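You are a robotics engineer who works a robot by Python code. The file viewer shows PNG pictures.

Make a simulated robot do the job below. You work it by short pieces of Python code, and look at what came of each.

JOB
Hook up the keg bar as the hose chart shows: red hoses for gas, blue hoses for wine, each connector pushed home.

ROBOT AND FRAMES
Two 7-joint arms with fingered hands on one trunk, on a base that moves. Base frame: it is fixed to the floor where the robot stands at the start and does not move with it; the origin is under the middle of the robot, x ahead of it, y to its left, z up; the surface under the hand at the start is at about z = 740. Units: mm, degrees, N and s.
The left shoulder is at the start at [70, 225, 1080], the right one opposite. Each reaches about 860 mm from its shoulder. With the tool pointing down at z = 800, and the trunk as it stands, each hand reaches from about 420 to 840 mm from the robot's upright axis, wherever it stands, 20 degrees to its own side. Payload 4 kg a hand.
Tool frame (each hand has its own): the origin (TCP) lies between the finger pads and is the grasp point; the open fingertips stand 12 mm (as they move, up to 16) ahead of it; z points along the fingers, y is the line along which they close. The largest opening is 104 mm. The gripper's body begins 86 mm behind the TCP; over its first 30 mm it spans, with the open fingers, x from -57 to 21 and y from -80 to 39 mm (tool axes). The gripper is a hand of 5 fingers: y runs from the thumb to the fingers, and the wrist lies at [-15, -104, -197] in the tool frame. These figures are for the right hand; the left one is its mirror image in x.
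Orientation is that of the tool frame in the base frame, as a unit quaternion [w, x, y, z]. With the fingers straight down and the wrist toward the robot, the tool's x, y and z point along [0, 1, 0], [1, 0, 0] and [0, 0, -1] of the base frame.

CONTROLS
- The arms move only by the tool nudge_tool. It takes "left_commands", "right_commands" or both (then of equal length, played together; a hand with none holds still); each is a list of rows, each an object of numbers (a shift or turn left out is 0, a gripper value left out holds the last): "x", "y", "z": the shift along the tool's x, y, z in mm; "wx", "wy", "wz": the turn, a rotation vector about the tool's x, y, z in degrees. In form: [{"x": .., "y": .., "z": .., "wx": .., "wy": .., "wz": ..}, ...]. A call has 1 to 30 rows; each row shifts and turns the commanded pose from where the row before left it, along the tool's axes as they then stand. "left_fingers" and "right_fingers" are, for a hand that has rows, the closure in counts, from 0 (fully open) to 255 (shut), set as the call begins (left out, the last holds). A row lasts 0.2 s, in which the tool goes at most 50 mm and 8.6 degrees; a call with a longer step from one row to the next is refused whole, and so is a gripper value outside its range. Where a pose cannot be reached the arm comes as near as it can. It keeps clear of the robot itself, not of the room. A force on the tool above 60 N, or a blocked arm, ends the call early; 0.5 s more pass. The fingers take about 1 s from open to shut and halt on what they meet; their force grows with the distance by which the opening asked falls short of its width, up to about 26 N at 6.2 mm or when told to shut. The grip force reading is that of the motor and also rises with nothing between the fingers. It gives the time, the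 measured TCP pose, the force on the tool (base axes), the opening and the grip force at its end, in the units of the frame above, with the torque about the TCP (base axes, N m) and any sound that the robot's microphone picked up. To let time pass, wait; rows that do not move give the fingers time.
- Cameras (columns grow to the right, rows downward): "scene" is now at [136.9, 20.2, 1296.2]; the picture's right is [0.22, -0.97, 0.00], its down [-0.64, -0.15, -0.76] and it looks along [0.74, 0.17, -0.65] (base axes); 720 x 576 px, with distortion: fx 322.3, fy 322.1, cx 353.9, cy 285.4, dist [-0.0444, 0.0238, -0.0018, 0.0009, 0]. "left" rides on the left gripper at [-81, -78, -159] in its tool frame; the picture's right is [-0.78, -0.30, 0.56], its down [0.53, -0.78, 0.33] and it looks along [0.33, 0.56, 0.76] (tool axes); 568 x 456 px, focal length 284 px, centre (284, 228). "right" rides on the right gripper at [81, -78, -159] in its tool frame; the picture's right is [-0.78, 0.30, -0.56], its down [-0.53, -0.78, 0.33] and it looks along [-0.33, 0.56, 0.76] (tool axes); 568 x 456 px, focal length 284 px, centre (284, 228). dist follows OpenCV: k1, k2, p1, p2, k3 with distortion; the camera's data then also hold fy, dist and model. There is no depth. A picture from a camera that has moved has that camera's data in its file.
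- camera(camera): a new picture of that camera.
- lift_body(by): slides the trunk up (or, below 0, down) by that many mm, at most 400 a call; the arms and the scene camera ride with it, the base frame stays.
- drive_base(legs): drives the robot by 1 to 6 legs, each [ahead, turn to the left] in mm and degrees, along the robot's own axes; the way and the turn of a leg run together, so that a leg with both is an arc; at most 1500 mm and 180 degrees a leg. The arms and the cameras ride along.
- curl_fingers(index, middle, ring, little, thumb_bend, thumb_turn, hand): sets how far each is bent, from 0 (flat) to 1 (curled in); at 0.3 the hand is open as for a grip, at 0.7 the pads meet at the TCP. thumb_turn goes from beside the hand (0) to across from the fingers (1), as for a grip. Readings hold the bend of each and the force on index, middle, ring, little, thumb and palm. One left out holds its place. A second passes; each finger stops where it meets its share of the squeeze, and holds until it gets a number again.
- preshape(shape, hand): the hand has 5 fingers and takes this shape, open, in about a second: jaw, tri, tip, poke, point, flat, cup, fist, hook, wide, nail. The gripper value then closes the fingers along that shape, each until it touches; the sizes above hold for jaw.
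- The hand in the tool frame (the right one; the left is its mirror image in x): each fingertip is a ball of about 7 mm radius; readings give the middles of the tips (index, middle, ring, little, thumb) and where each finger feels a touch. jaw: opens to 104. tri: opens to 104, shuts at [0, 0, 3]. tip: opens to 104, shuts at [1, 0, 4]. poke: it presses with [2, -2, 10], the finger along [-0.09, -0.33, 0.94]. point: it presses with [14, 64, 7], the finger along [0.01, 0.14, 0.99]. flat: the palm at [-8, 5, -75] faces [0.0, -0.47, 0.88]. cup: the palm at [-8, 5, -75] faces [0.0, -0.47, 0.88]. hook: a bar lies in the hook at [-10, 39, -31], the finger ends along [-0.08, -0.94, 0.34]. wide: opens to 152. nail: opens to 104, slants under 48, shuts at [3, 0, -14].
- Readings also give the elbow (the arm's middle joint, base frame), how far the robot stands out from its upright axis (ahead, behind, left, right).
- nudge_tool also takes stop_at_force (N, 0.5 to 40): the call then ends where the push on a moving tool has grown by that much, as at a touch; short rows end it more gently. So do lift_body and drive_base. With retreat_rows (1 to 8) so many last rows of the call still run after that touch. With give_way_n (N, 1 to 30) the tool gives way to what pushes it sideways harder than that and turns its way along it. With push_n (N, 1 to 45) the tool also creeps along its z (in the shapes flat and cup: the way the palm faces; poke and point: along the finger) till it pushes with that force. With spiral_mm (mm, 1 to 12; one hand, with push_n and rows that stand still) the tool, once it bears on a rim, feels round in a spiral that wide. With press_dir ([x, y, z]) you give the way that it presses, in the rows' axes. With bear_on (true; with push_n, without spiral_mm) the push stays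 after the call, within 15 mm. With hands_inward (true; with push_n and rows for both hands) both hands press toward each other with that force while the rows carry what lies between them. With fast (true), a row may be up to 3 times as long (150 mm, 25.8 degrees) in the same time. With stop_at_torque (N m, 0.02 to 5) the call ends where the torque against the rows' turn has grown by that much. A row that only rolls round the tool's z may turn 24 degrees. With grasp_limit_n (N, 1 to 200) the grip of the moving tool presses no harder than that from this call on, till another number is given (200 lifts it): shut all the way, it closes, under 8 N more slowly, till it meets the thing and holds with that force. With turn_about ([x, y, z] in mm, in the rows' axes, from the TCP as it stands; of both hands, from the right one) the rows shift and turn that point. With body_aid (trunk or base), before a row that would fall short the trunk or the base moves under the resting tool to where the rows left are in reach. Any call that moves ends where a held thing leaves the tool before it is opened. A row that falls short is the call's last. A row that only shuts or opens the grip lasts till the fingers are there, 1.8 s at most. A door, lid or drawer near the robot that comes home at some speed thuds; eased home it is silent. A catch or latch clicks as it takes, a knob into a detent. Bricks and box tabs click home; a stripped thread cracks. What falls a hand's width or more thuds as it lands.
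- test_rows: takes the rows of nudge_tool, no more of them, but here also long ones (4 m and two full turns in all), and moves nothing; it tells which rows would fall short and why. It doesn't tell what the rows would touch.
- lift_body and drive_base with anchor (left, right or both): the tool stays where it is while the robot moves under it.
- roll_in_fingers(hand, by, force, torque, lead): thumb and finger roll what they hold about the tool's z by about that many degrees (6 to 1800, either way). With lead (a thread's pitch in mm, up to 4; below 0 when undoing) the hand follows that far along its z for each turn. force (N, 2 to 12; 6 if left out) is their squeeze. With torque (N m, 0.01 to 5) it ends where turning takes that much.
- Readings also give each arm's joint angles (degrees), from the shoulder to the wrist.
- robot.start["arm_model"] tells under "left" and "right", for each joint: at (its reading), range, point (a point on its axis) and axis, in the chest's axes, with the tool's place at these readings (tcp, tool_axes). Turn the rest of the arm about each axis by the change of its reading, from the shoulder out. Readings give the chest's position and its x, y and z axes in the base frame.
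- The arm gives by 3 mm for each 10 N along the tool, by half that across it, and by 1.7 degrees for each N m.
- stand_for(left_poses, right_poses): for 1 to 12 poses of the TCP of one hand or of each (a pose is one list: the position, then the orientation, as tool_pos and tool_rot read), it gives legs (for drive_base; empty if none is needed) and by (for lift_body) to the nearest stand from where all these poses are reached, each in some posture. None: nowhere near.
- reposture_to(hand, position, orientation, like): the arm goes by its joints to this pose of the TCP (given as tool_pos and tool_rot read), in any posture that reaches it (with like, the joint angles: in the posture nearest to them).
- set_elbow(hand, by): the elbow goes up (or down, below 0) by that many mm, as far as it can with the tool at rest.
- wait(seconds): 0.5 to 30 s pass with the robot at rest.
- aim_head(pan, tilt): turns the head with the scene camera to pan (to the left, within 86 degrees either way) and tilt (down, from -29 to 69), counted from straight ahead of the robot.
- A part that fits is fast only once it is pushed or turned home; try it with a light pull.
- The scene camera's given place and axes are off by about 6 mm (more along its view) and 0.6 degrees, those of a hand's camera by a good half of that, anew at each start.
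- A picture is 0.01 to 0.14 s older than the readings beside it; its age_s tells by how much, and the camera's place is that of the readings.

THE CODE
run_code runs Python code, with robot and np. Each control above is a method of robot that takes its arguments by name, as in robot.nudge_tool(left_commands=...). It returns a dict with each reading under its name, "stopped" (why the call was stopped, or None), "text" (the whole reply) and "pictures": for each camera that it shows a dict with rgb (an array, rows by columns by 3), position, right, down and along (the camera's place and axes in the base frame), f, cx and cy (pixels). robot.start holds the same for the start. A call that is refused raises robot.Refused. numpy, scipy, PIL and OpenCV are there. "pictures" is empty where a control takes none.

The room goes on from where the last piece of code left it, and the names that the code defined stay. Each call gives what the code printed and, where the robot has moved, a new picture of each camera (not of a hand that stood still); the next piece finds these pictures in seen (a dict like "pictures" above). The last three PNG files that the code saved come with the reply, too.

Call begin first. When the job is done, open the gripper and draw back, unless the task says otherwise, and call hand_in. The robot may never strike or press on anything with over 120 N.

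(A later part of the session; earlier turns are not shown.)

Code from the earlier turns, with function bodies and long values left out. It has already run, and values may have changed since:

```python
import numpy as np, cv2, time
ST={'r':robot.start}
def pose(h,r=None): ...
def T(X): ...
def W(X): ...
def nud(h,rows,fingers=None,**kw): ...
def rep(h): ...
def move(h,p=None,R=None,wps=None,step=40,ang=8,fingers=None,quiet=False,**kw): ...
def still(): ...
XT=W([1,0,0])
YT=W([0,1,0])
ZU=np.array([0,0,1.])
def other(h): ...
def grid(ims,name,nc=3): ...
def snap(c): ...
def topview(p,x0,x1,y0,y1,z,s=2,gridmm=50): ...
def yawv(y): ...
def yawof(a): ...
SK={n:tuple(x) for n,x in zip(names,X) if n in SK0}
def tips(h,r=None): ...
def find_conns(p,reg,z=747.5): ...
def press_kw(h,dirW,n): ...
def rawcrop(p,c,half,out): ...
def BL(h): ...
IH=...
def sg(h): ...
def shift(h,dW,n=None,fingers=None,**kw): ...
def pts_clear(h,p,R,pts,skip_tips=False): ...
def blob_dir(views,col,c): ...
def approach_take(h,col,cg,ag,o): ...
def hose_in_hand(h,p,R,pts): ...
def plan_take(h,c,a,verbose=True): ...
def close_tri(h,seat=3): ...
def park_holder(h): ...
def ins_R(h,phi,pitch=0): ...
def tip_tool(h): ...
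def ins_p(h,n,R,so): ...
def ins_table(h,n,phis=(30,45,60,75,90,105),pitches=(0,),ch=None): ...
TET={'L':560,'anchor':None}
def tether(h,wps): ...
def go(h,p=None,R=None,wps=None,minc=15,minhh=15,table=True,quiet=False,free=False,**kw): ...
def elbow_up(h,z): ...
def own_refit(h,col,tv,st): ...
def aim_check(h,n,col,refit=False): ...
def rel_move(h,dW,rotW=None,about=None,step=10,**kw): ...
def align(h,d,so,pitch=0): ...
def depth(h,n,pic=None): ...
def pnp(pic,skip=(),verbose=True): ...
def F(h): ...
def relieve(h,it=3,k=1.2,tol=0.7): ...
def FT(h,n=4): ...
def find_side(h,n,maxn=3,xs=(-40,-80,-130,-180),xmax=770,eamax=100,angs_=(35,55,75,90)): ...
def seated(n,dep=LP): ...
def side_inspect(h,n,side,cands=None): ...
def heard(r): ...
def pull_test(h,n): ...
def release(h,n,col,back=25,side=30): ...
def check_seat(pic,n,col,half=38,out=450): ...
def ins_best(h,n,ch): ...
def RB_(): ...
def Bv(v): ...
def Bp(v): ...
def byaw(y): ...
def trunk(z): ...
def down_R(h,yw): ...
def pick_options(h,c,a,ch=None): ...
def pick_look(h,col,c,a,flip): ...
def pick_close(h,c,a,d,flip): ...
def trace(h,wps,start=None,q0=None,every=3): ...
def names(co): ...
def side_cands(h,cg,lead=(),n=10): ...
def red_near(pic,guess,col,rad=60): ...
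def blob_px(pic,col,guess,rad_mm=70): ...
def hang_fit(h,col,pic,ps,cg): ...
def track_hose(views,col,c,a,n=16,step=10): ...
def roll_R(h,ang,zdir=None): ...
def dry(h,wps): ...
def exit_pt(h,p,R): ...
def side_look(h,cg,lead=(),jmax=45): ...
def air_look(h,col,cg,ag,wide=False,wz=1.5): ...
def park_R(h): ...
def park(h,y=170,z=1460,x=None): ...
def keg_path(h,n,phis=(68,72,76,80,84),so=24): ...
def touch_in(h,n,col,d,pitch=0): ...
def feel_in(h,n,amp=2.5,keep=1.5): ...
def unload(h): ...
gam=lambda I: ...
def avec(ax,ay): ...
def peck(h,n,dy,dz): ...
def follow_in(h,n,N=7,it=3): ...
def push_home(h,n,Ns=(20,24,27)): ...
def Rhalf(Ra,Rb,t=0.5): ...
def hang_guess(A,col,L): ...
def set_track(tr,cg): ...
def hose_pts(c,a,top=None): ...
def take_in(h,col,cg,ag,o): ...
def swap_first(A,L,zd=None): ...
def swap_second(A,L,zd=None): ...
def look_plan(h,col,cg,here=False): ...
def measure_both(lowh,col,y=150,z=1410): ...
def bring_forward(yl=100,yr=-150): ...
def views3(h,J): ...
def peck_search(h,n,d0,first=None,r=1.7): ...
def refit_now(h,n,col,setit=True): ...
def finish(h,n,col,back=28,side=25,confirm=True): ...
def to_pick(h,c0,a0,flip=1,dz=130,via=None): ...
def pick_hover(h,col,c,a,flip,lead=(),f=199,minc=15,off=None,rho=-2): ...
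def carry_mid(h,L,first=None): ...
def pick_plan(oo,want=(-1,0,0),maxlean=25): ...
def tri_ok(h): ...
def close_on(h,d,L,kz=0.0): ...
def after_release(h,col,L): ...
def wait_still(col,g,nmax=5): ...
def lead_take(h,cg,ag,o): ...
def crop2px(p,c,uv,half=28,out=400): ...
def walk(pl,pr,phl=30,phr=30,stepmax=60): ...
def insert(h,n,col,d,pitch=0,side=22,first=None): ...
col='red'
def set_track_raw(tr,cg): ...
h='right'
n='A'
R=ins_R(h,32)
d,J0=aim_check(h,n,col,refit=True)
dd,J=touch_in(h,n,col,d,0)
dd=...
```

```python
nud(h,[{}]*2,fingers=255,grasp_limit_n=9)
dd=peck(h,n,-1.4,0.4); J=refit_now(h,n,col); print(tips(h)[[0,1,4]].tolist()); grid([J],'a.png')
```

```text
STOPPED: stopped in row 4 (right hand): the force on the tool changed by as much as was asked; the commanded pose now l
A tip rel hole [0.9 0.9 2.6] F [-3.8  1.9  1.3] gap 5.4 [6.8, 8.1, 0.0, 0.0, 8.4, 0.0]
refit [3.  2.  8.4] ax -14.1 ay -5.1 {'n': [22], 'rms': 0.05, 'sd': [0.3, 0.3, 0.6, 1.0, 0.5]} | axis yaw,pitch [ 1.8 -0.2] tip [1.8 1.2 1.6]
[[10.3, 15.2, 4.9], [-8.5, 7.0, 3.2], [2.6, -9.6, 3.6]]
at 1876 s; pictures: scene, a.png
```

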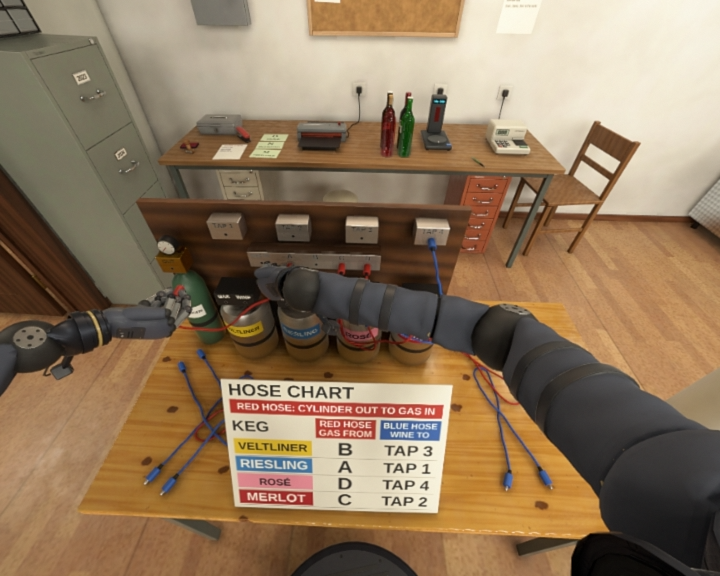

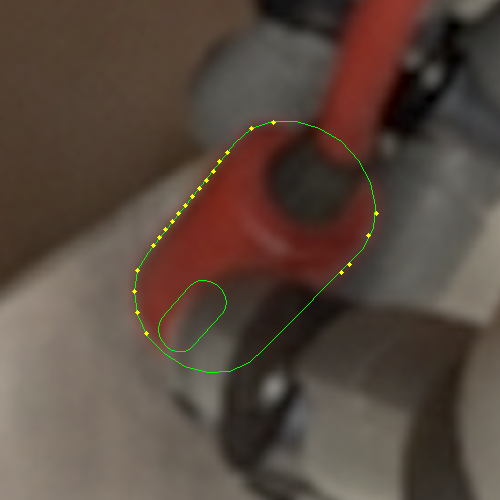

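```python
dd=follow_in(h,n,N=6,it=3); J=refit_now(h,n,col); print(tips(h)[[0,1,4]].tolist())
fo=feel_in(h,n,2.0,keep=1.0); J2=refit_now(h,n,col); print(tips(h)[[0,1,4]].tolist()); grid([J,J2],'a.png')
```

```text
A tip rel hole [2.7 2.6 1.3] F [-5.4  1.4  0.8] gap 5.3 [6.7, 6.7, 0.0, 0.0, 9.2, 0.0]
A tip rel hole [3.5 2.1 1.6] F [-5.4  0.3 -0.2] gap 5.3 [6.7, 5.6, 0.0, 0.1, 9.0, 0.0]
A tip rel hole [3.5 2.1 1.6] F [-6.1 -0.4 -0.5] gap 5.3 [6.6, 5.7, 0.0, 0.0, 9.0, 0.0]
refit [3.1 2.2 8.4] ax -12.2 ay -4.7 {'n': [22], 'rms': 0.06, 'sd': [0.3, 0.3, 0.6, 0.9, 0.5]} | axis yaw,pitch [ 1.  -2.2] tip [4.1 2.1 1. ]
[[10.3, 15.2, 4.9], [-8.5, 7.0, 3.2], [2.6, -9.6, 3.6]]
base [-1.8  1.3  0.4]
[-2.7 -0.8 -0.3] [-1.3  1.2 -1. ]
[-0.9 -0.5 -1.9] [-1.9 -0.4  1.5]
refit [2.6 2.8 7.8] ax -13.8 ay -4.2 {'n': [20], 'rms': 0.05, 'sd': [0.3, 0.4, 0.7, 1.1, 0.6]} | axis yaw,pitch [ 2.1 -0.9] tip [1.7 1.  0.8]
[[10.6, 16.3, 5.0], [-9.8, 2.9, 2.2], [0.5, -7.2, 1.6]]
at 1893 s; pictures: scene, a.png
```

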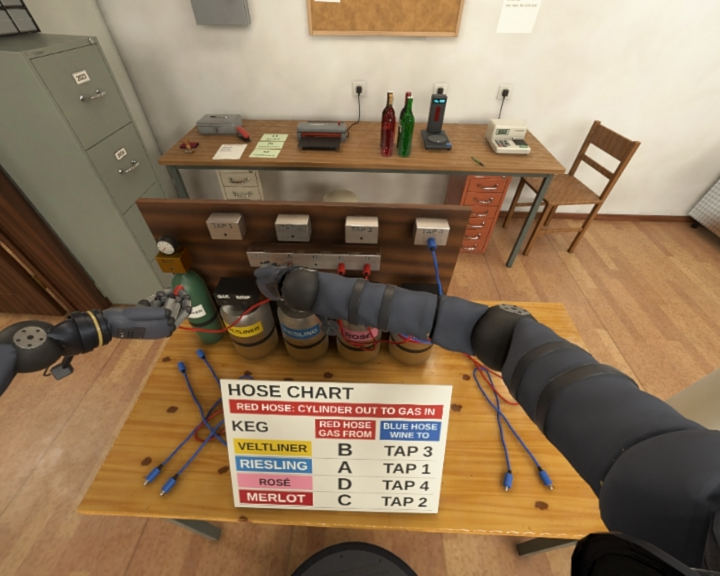

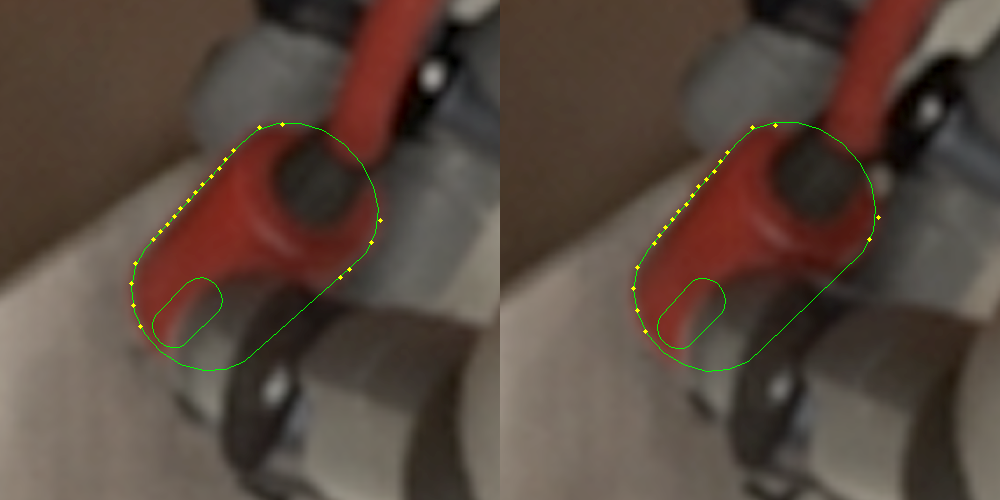

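```python
dd=follow_in(h,n,N=6,it=2); ims=[refit_now(h,n,col)]; ok=False
for N_,G_ in((10,13),(15,17),(19,20),(23,22)):
    nud(h,[{}]*2,fingers=255,grasp_limit_n=G_); r=nud(h,[{}]*8,**press_kw(h,XT,N_)); ok=any('snap' in l for l in heard(r)); depth(h,n); print(tips(h)[[0,1,4]].tolist())
    c_old=IH[h][0].copy(); ims.append(refit_now(h,n,col,False))
    if ok or r['stopped']: break
    f=F(h); r=shift(h,W([0,*np.clip(f[1:]*0.5,-1.5,1.5)]),n=1)
print(ok); grid(ims,'a.png')
```

```text
A tip rel hole [2.2 2.1 1.9] F [-6.3  0.2 -0.2] gap 4.1 [7.5, 2.9, 0.0, 0.0, 7.9, 0.0]
A tip rel hole [2.5 1.8 2. ] F [-5.3 -0.8 -0.5] gap 4.1 [7.6, 2.8, 0.0, 0.0, 7.9, 0.1]
refit [2.8 3.1 7.7] ax -12.1 ay -3.8 {'n': [20], 'rms': 0.07, 'sd': [0.3, 0.3, 0.6, 1.1, 0.6]} | axis yaw,pitch [ 1.7 -2.6] tip [2.7 2.1 1. ]
A tip rel hole [3.1 1.8 0. ] F [-10.5  -2.7   0.8] gap 3.0 [9.7, 2.7, 0.1, 0.1, 12.6, 0.1]
[[11.1, 15.9, 5.3], [-9.7, 0.9, -0.1], [0.2, -4.9, 2.6]]
refit [2.6 4.  7.2] ax -13.2 ay -4.4 {'n': [20], 'rms': 0.06, 'sd': [0.3, 0.4, 0.6, 1.2, 0.6]} | axis yaw,pitch [ 1.7 -1.5] tip [3.2 2.9 0.5]
A tip rel hole [ 3.3  0.7 -0.6] F [-14.7  -3.    1. ] gap 2.9 [12.6, 0.0, 0.0, 0.0, 18.9, 0.0]
[[10.1, 16.7, 5.2], [-9.0, -0.5, -0.2], [0.5, -4.6, 1.8]]
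refit [2.7 5.4 7. ] ax -13.6 ay -4.5 {'n': [19], 'rms': 0.11, 'sd': [0.4, 0.4, 0.7, 1.1, 0.6]} | axis yaw,pitch [ 1.9 -1.2] tip [ 3.7  3.1 -0.4]
A tip rel hole [5.1 1.1 0.5] F [-17.7  -2.8   1. ] gap 2.3 [17.1, 11.9, 0.1, 0.0, 23.4, 0.0]
[[10.7, 18.1, 4.9], [-8.9, 0.1, -0.5], [0.9, -4.1, 0.9]]
refit [3.2 6.1 7.3] ax -13.9 ay -5.0 {'n': [21], 'rms': 0.07, 'sd': [0.3, 0.4, 0.7, 1.0, 0.5]} | axis yaw,pitch [ 1.9 -0.8] tip [5.2 3.9 0. ]
>> heard: snap
A tip rel hole [11.2 -1.2  2. ] F [-19.6  -5.2   0.6] gap 2.3 [17.3, 9.5, 0.0, 0.1, 25.3, 0.1]
[[10.5, 18.3, 6.3], [-8.7, -0.7, 0.0], [1.9, -3.7, 1.4]]
refit [2.8 8.7 6.9] ax -15.0 ay -7.4 {'n': [18], 'rms': 0.09, 'sd': [0.4, 0.5, 0.8, 1.4, 0.6]} | axis yaw,pitch [0.4 1.4] tip [10.5  3.1  0.8]
True
at 1910 s; pictures: scene, right, left, a.png
```

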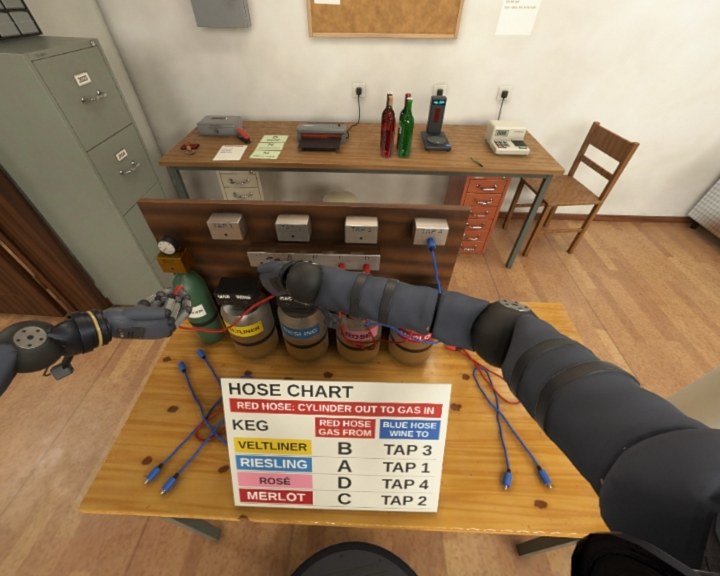

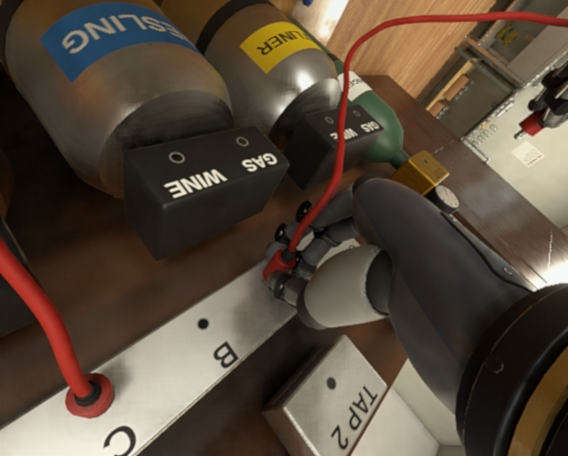

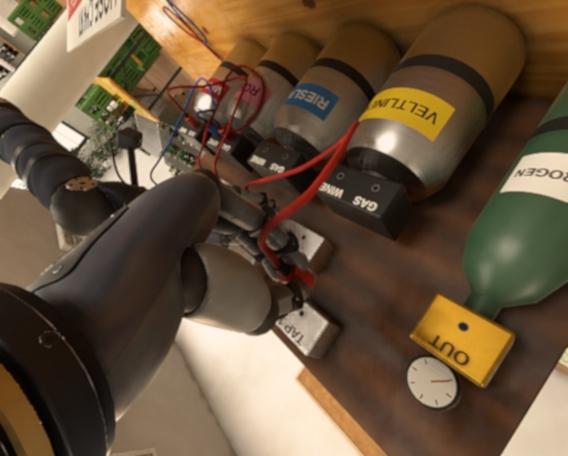

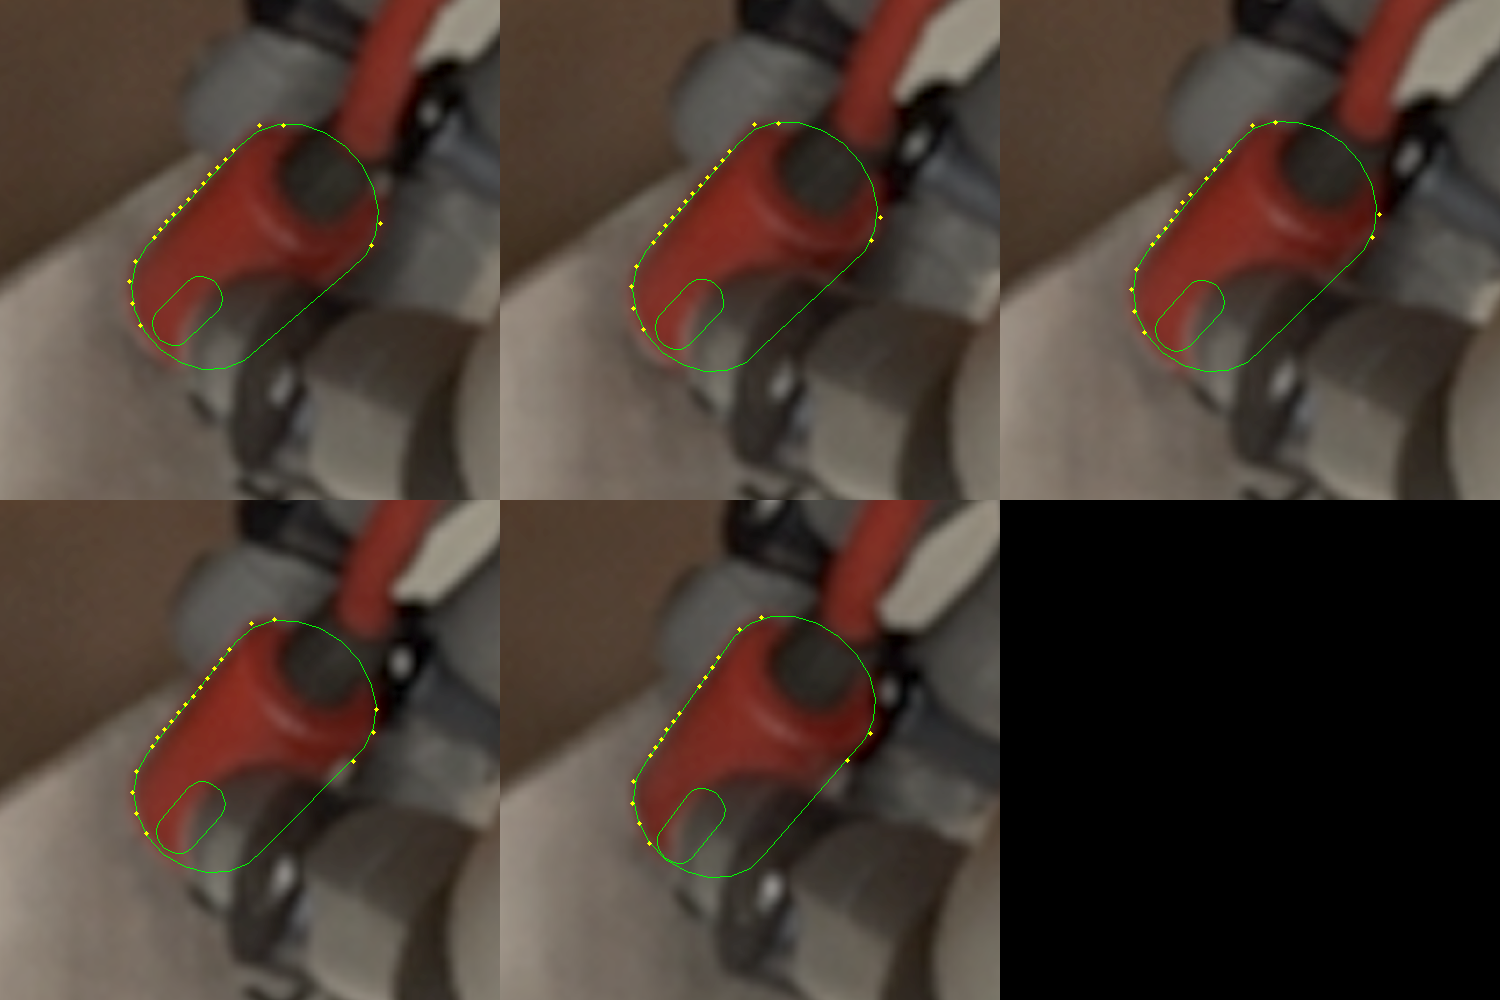

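```python
nud(h,[{}]*2,fingers=255,grasp_limit_n=12); finish(h,n,col,28,25,confirm=False); print(TET)
```

```text
pull [3.1 0.7 1. ] after 4.3 mm
A tip rel hole [10.9 -3.9  1.1] F [3.6 1.  0.7] gap 0.0 [10.1, 8.6, 0.1, 0.1, 10.8, 0.0]
holds True
right T [ 752.   190.8 1068.9] F [ 0.9 -0.7 -0.3] gap 31.7 ff [0.1, 0.0, 0.0, 0.0, 0.0, 0.1] q [61, 11, -76, 84, 14, -55, -48] elbT [ 507.5 -186.3 1172. ]
None
{'manif': 33, 'plugs': 5}
pnp ['OUT', 'B', 'T2', 'Rig', 'Riw'] shift T [-0.3  0.6 -1.2] rot [0.02, 0.06, 0.05] res 0.2
A gap to face 0.5 {'n': [37], 'rms': 0.1, 'sd': [0.5, 0.4, 0.1, 0.8, 0.5]}
{'L': 430, 'anchor': 'A'}
at 1927 s; pictures: scene, right, left, a.png
```

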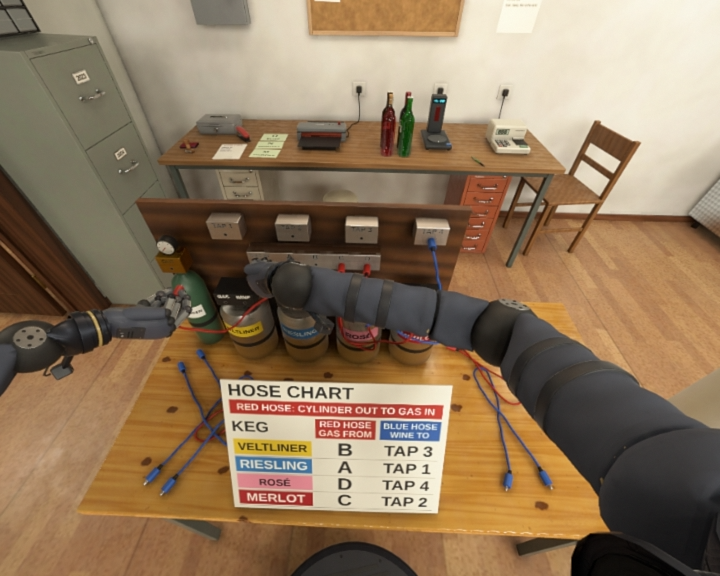

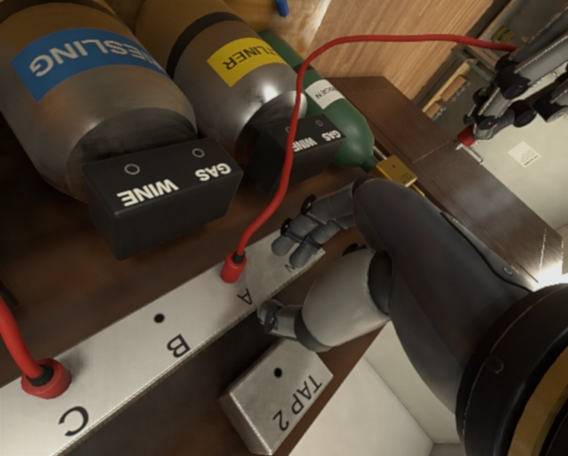

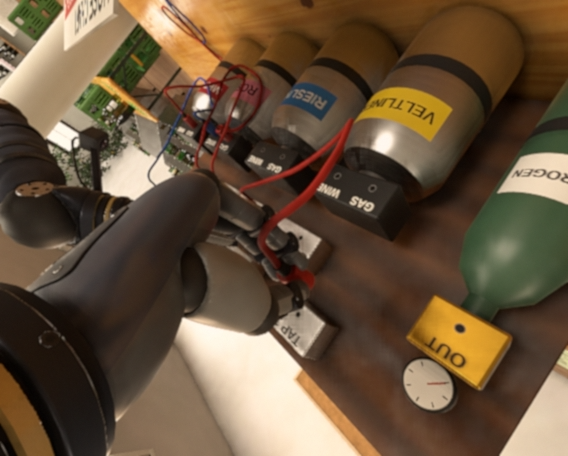

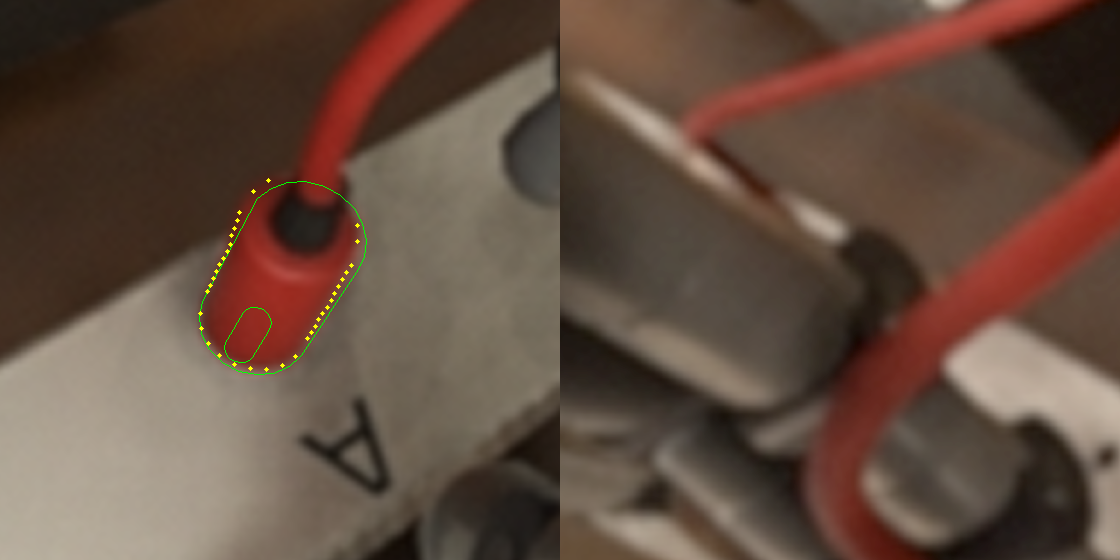

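```python
def withdraw_upper(h,to):
    p,R=pose(h)
    r=move(h,wps=[(p-XT*20+ZU*12,R),(p-XT*50+ZU*70,R)],step=8,stop_at_force=3,quiet=True); assert not r['stopped']
    go(h,W(to),ins_R(h,30),free=True,quiet=True)
withdraw_upper('right',[680,-40,1190])
h='left'; n='Rig'; wps=keg_path(h,n)
go('left',wps=[(W([650,290,1100]),ins_R('left',50)),wps[0]],step=20,ang=7,quiet=True); elbow_up('left',1200)
go('left',wps=wps[1:2],minc=10,step=15); still()
p,R=pose(h); c=W(SK[n])-XT*30
grid([gam(rawcrop(snap('left'),c,110,600)),gam(rawcrop(snap('right'),c,130,600))],'a.png')
```

```text
keg path phi 72 clear 17
left T [ 680.4  189.1 1014.2] F [0.3 0.  0.2] gap 4.4 ff [5.0, 7.1, 0.0, 0.0, 6.8, 0.0] q [50, 33, -74, 104, 21, -58, -104] elbT [ 305.   443.1 1150.5]
at 1937 s; pictures: scene, right, left, a.png
```

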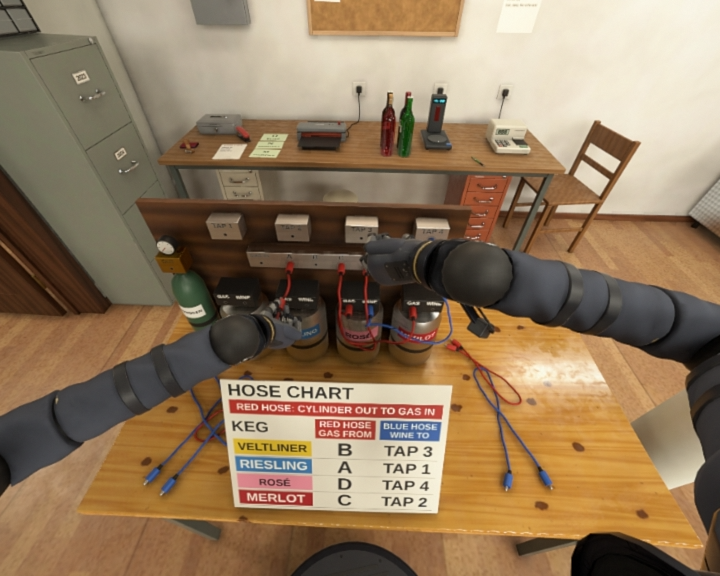

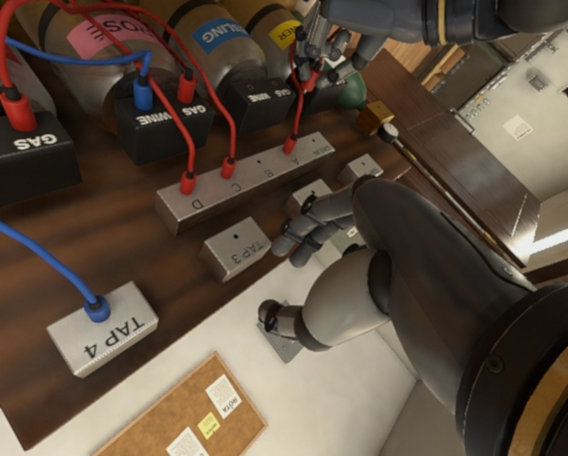

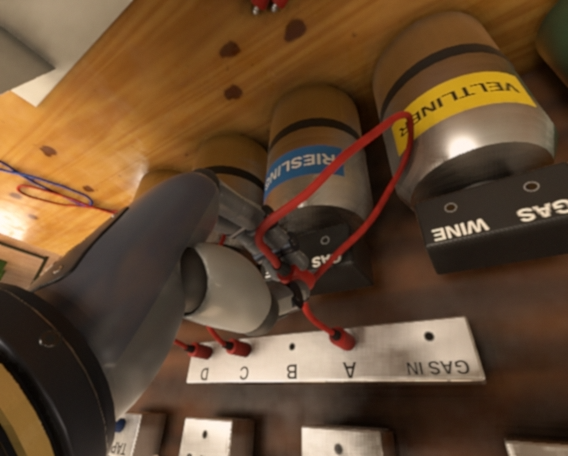

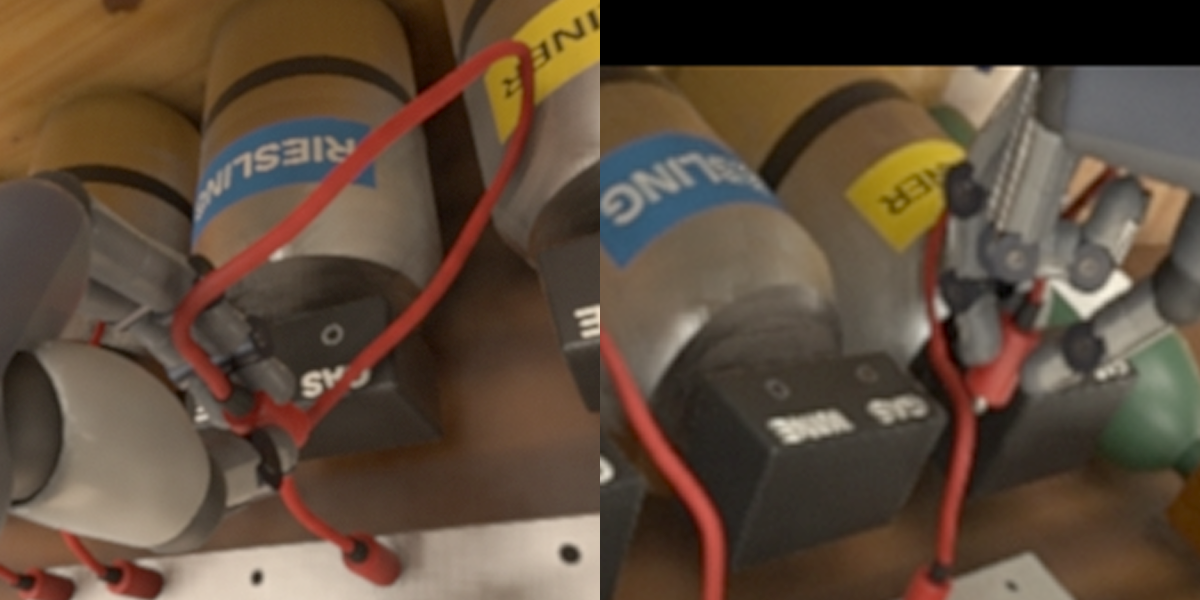

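```python
pf,R=wps[2]
w2=[(pose(h)[0]-YT*22-XT*2,R),(pf-YT*20-XT*3,R),(pf,R)]
go(h,wps=w2,minc=9,step=10); d,J=aim_check(h,n,col); views3(h,J)
```

```text
left T [684.6 189.5 963.2] F [-0.4  0.6  0. ] gap 4.4 ff [4.9, 7.1, 0.0, 0.0, 6.6, 0.0] q [46, 31, -76, 98, 16, -52, -102] elbT [ 298.6  429.9 1129.9]
own refit dc [ 0.5  0.2 -0.3] ax 3.8 ay -5.0 (was ax 4.1 ay -5.3) {'n': [7], 'rms': 0.07, 'sd': [0.2, 0.3, 0.4, 0.7, 0.7]}
hole score 0.93 seen offset (right,up) -0.1 -0.6 | tip->hole T [22.9  0.8 -0.4] | axis yaw 0.2 pitch up -2.0
at 1941 s; pictures: scene, left, a.png
```

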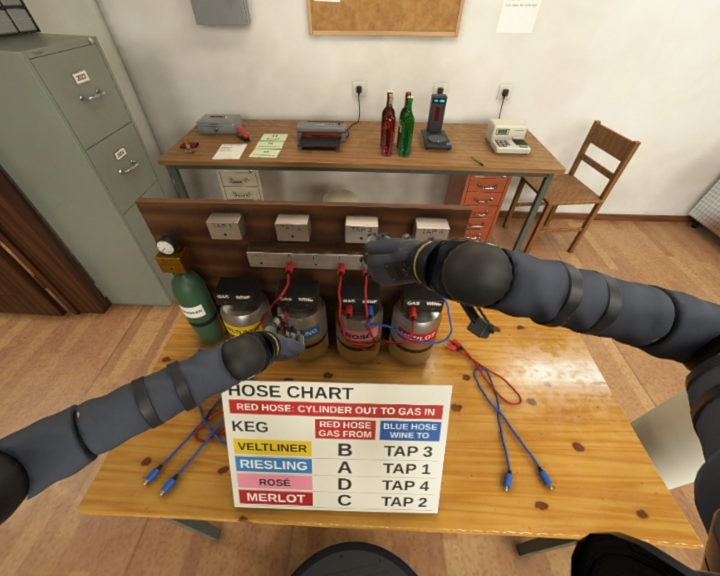

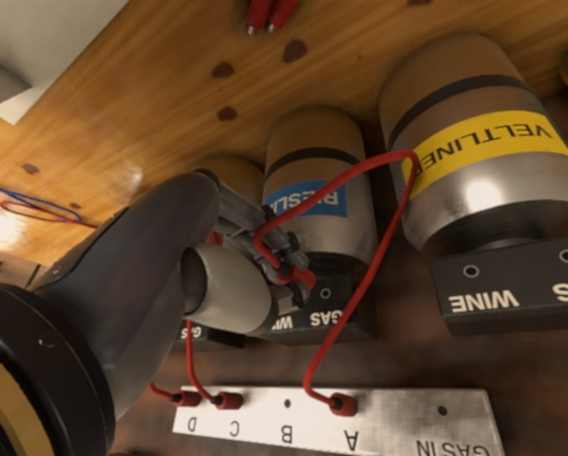

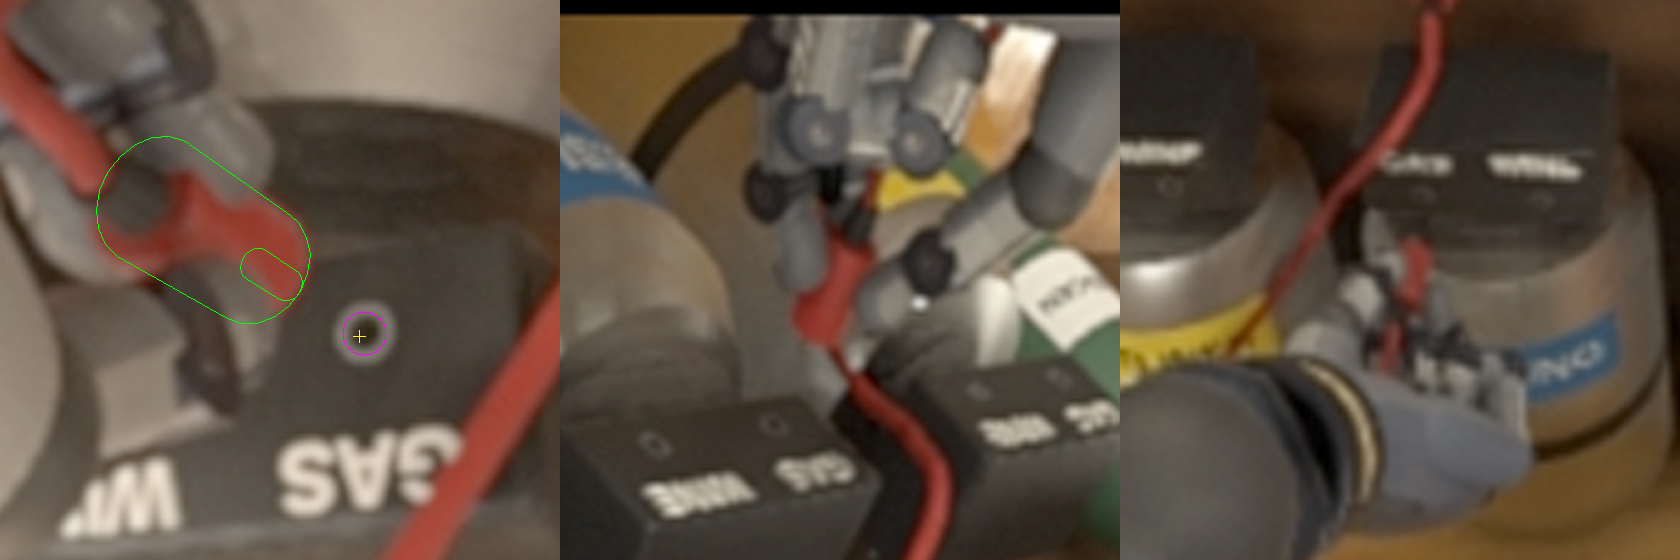

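```python
BIAS=np.array([0,0.7,0.2])
def touch_in(h,n,col,d,pitch=0,G=10):
    align(h,d+BIAS,12,pitch); d,J=aim_check(h,n,col); align(h,d+BIAS,3,pitch)
    nud(h,[{}],fingers=255,grasp_limit_n=G)
    r=shift(h,XT*10,n=10,stop_at_force=3)
    r=nud(h,[{}]*8,**press_kw(h,XT,5)); dd=depth(h,n); return dd,J
def push_home(h,n,steps=((11,13),(15,17),(19,20),(23,22),(26,24))):
    for N_,G_ in steps:
        nud(h,[{}]*2,fingers=255,grasp_limit_n=G_); r=nud(h,[{}]*7,**press_kw(h,XT,N_)); ok=any('snap' in l for l in heard(r)); dd=depth(h,n)
        if ok or r['stopped'] or dd[0]>12: break
        r=nud(h,[{}]*3); f=T(r[h+'_mean force'])
        if any('snap' in l for l in heard(r)): ok=True;break
        if np.hypot(f[1],f[2])>1:
            r=shift(h,W([0,*np.clip(f[1:]*0.5,-1.5,1.5)]),n=1)
            if any('snap' in l for l in heard(r)): ok=True;break
    print(tips(h)[[0,1,4]].tolist()); return ok
def insert(h,n,col,d,pitch=0,side=22):
    dd,J=touch_in(h,n,col,d,pitch); ok=False; d0=dd[0]
    if dd[0]>1.2 or np.hypot(*T(ST['r'][h+'_force'])[1:])>1.2:
        dd=follow_in(h,n,N=6)
        if dd[0]>3.3: ok=push_home(h,n)
    print('snap',ok)
    if ok: nud(h,[{}],fingers=255,grasp_limit_n=14); finish(h,n,col,28,side,confirm=False)
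    else:
        p,R=pose(h); grid([J,refit_now(h,n,col,False),gam(rawcrop(snap(other(h)),p+R@IH[h][0]+XT*10,40,560))],'a.png')
    return ok,dd
d,J0=aim_check(h,n,col,refit=True); ok,dd=insert(h,n,col,d,2,side=15)
```

```text
own refit dc [ 0.4  0.2 -0.3] ax 3.8 ay -5.1 (was ax 4.1 ay -5.3) {'n': [7], 'rms': 0.07, 'sd': [0.2, 0.3, 0.4, 0.7, 0.7]}
hole score 0.93 seen offset (right,up) -0.1 -0.6 | tip->hole T [23.2  1.3 -0.3] | axis yaw 0.4 pitch up -2.3
own refit dc [ 0.  -0.2  0. ] ax 3.6 ay -5.1 (was ax 3.8 ay -5.1) {'n': [7], 'rms': 0.04, 'sd': [0.2, 0.2, 0.3, 0.7, 0.7]}
hole score 0.85 seen offset (right,up) -0.4 -0.9 | tip->hole T [12.  -0.7 -0. ] | axis yaw -0.1 pitch up -2.3
STOPPED: stopped in row 8 (left hand): the force on the tool changed by as much as was asked; the commanded pose now li
Rig tip rel hole [ 3.5  0.8 -0.1] F [-3.5 -0.5  1.1] gap 3.9 [5.1, 7.9, 0.0, 0.1, 10.3, 0.1]
Rig tip rel hole [ 3.9  1.2 -0.6] F [-5.8 -0.4  0.3] gap 3.9 [5.2, 8.0, 0.1, 0.0, 10.4, 0.0]
Rig tip rel hole [ 4.   1.  -0.4] F [-5.6 -0.1 -0.1] gap 3.9 [5.9, 8.3, 0.0, 0.0, 10.3, 0.0]
Rig tip rel hole [ 4.8  0.3 -0.1] F [-6.4 -0.4  0.2] gap 3.8 [6.4, 8.3, 0.1, 0.0, 10.3, 0.1]
Rig tip rel hole [6.  0.3 0. ] F [-10.3   0.2   0.6] gap 3.4 [7.9, 10.2, 0.1, 0.0, 13.4, 0.0]
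>> heard: snap
Rig tip rel hole [11.2  1.7 -0.7] F [-14.9   0.5   0. ] gap 3.3 [9.8, 12.8, 0.0, 0.0, 18.1, 0.1]
[[-8.7, 7.0, 4.5], [9.0, 10.2, 4.4], [0.0, -9.0, 2.5]]
snap True
pull [ 3.1 -0.4  0.2] after 2.8 mm
Rig tip rel hole [ 9.3  1.5 -1.1] F [ 2.1 -0.9  0.2] gap 2.9 [5.3, 6.3, 0.0, 0.0, 7.0, 0.1]
holds True
left T [686.9 176.5 970.5] F [-0.2 -0.2  0.2] gap 30.7 ff [0.0, 0.0, 0.1, 0.0, 0.0, 0.0] q [47, 30, -76, 98, 16, -52, -102] elbT [ 305.4  425.4 1133.6]
None
{'heads': 38, 'chart': 22, 'plugs': -2}
pnp ['IN', 'B', 'Vew', 'Riw'] shift T [ 1.5  2.4 -1.4] rot [-0.01, 0.06, -0.05] res 0.21
Rig gap to face 0.5 {'n': [37], 'rms': 0.06, 'sd': [1.1, 0.3, 0.4, 0.6, 0.6]}
at 1972 s; pictures: scene, left, a.png
```

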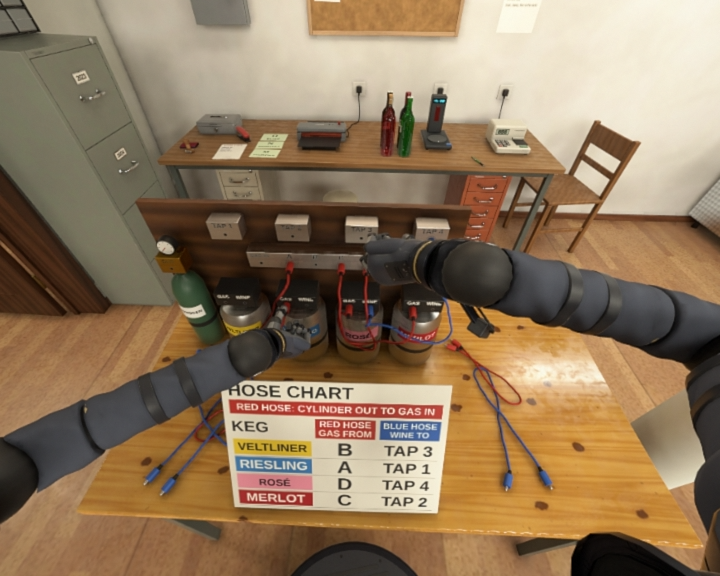

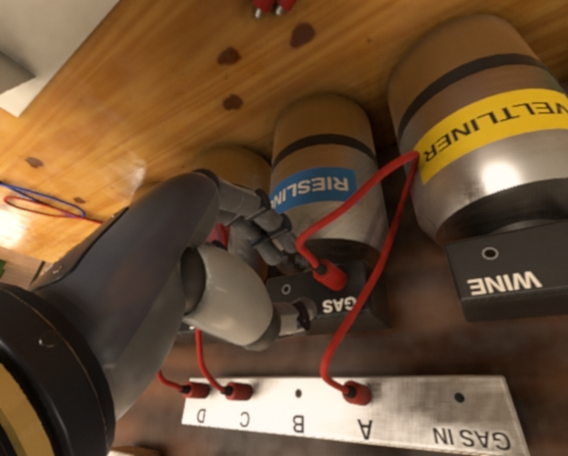

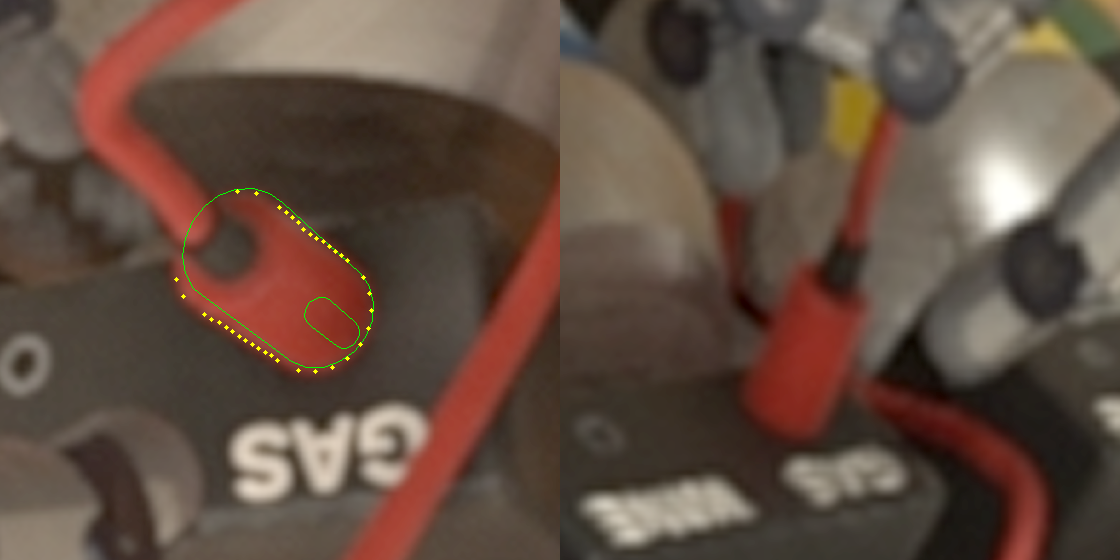

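```python
def withdraw_keg(h,to,dy=18):
    p,R=pose(h); s=sg(h)
    r=move(h,wps=[(p-XT*8+YT*dy*s+ZU*6,R),(p-XT*16+YT*dy*s+ZU*60,R),(p-XT*18+ZU*120,R)],step=8,stop_at_force=3,quiet=True); print('withdraw',r['stopped']); assert not r['stopped']
    go(h,W(to),ins_R(h,30),free=True,quiet=True)
withdraw_keg('left',[660,260,1220])
ps=snap('scene'); I0=gam(rawcrop(ps,W([740,130,960]),330,900))
h='right'; go(h,W([680,-170,1250]),ins_R(h,30),free=True,quiet=True)
c0=W([560,-370,747.8]); a0=yawv(140)
pic=to_pick(h,c0,a0,dz=230); reg=(370,850,-520,-170); cs=find_conns(pic,reg)
for c_ in cs: print(c_[0],T(c_[1]),'%.0f'%yawof(c_[2]))
grid([topview(pic,*reg,747.5,1.9),I0],'a.png')
```

```text
withdraw None
right [560, -370, 1078] hand 172 plugs#19 arm 238 self 222 hh 538 jump 7 m 19 fail None q [63, 111, -64, 113, 124, -56, -43]
right [560, -370, 978] hand 178 chart#21 arm 238 self 223 hh 633 jump 6 m 31 fail None q [70, 108, -87, 112, 119, -43, -49]
right T [ 560.5 -367.4  979.7] F [ 0.5 -1.1  0.4] gap 23.6 ff [0.1, 0.1, 0.0, 0.0, 0.1, 0.0] q [58, 108, -78, 112, 124, -40, -52] elbT [ 217.5 -532.2 1278.2]
blue [ 441.  -403.9  747.5] -166
blue [ 433.  -319.8  747.5] 153
at 1994 s; pictures: scene, right, left, a.png
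```

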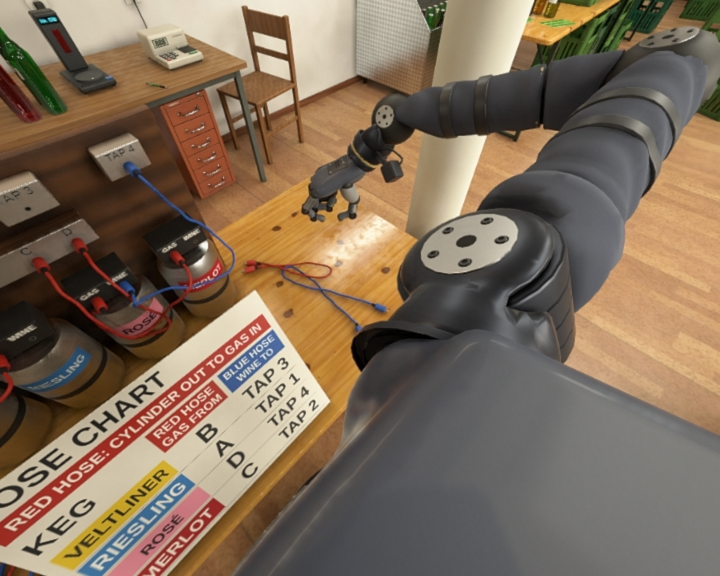

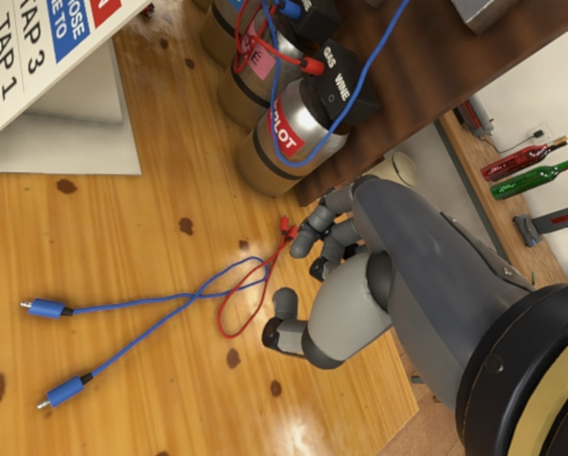

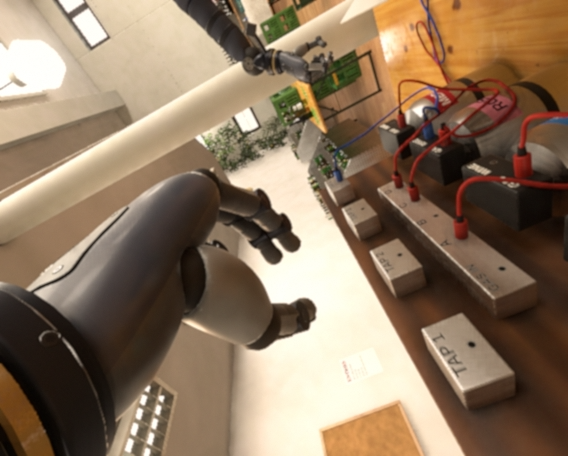

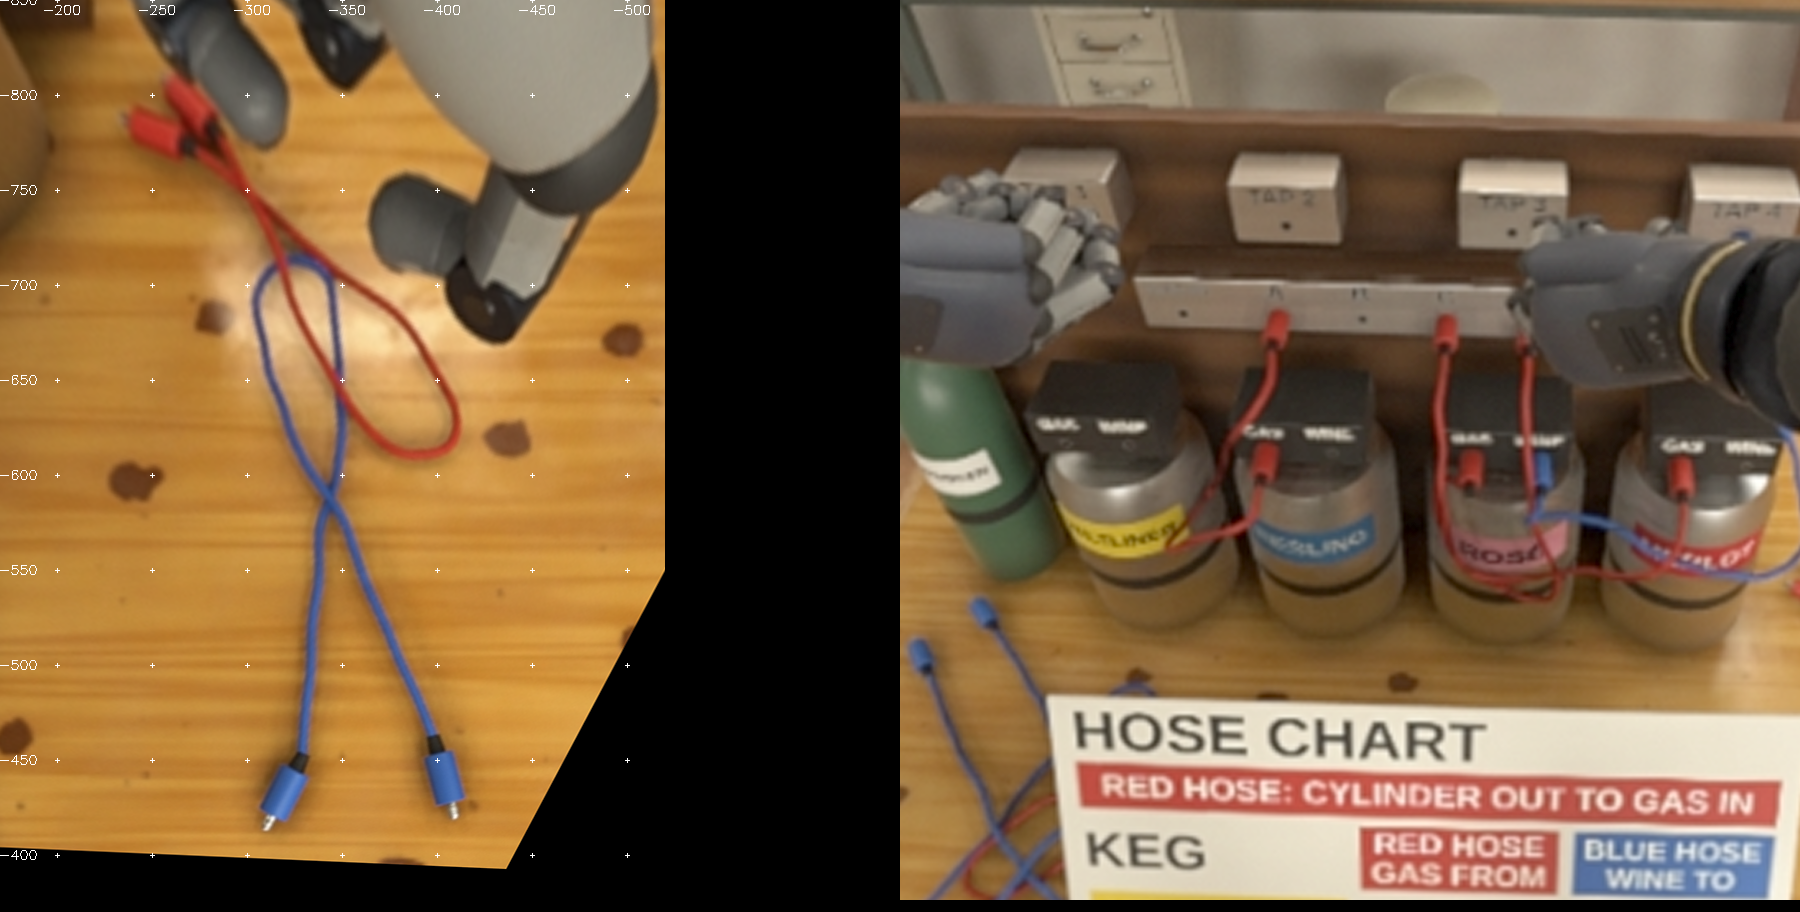

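```python
col='blue'; c_=min(cs,key=lambda t:np.linalg.norm(t[1]-W([441,-404,747.5]))); flip=1
pick_options(h,c_[1],c_[2])
c,a,d,J=pick_hover(h,col,c_[1],c_[2],flip); rep(h); grid([J],'a.png')
```

```text
flip 1 hand 199 chart | neg m 26 arm 138 self 179 [-25, 48, 16, 82, 90, -88, -116] | pos m 26 arm 138 self 179 [-25, 48, 16, 82, -90, 88, 64]
flip -1 hand 108 chart | neg m 27 arm 108 self 45 [-29, 7, 20, 117, -22, -80, 76] | pos m 8 arm 108 self 185 [68, 72, -138, 117, -156, 78, -10]
hand 172 chart#21 arm 174 self 227 hh 652 jump 114 m 19 fail None q [-38, 82, -7, 88, 131, -58, -125]
conn [ 440.3 -402.1  747.8] yaw -165.1 {'n': [28], 'rms': 0.05, 'sd': [0.1, 0.1, 0.1, 0.5, 0.2]} offset along 1.9 side -1.0 z -17.7 gap 23.6
right T [ 444.2 -402.8  750.7] F [ 0.5 -0.1  0. ] gap 23.6 ff [0.0, 0.0, 0.0, 0.1, 0.1, 0.1] q [52, 86, -108, 85, 146, -51, -135] elbT [ 313.  -518.8 1201.6]
at 1998 s; pictures: scene, right, a.png
```

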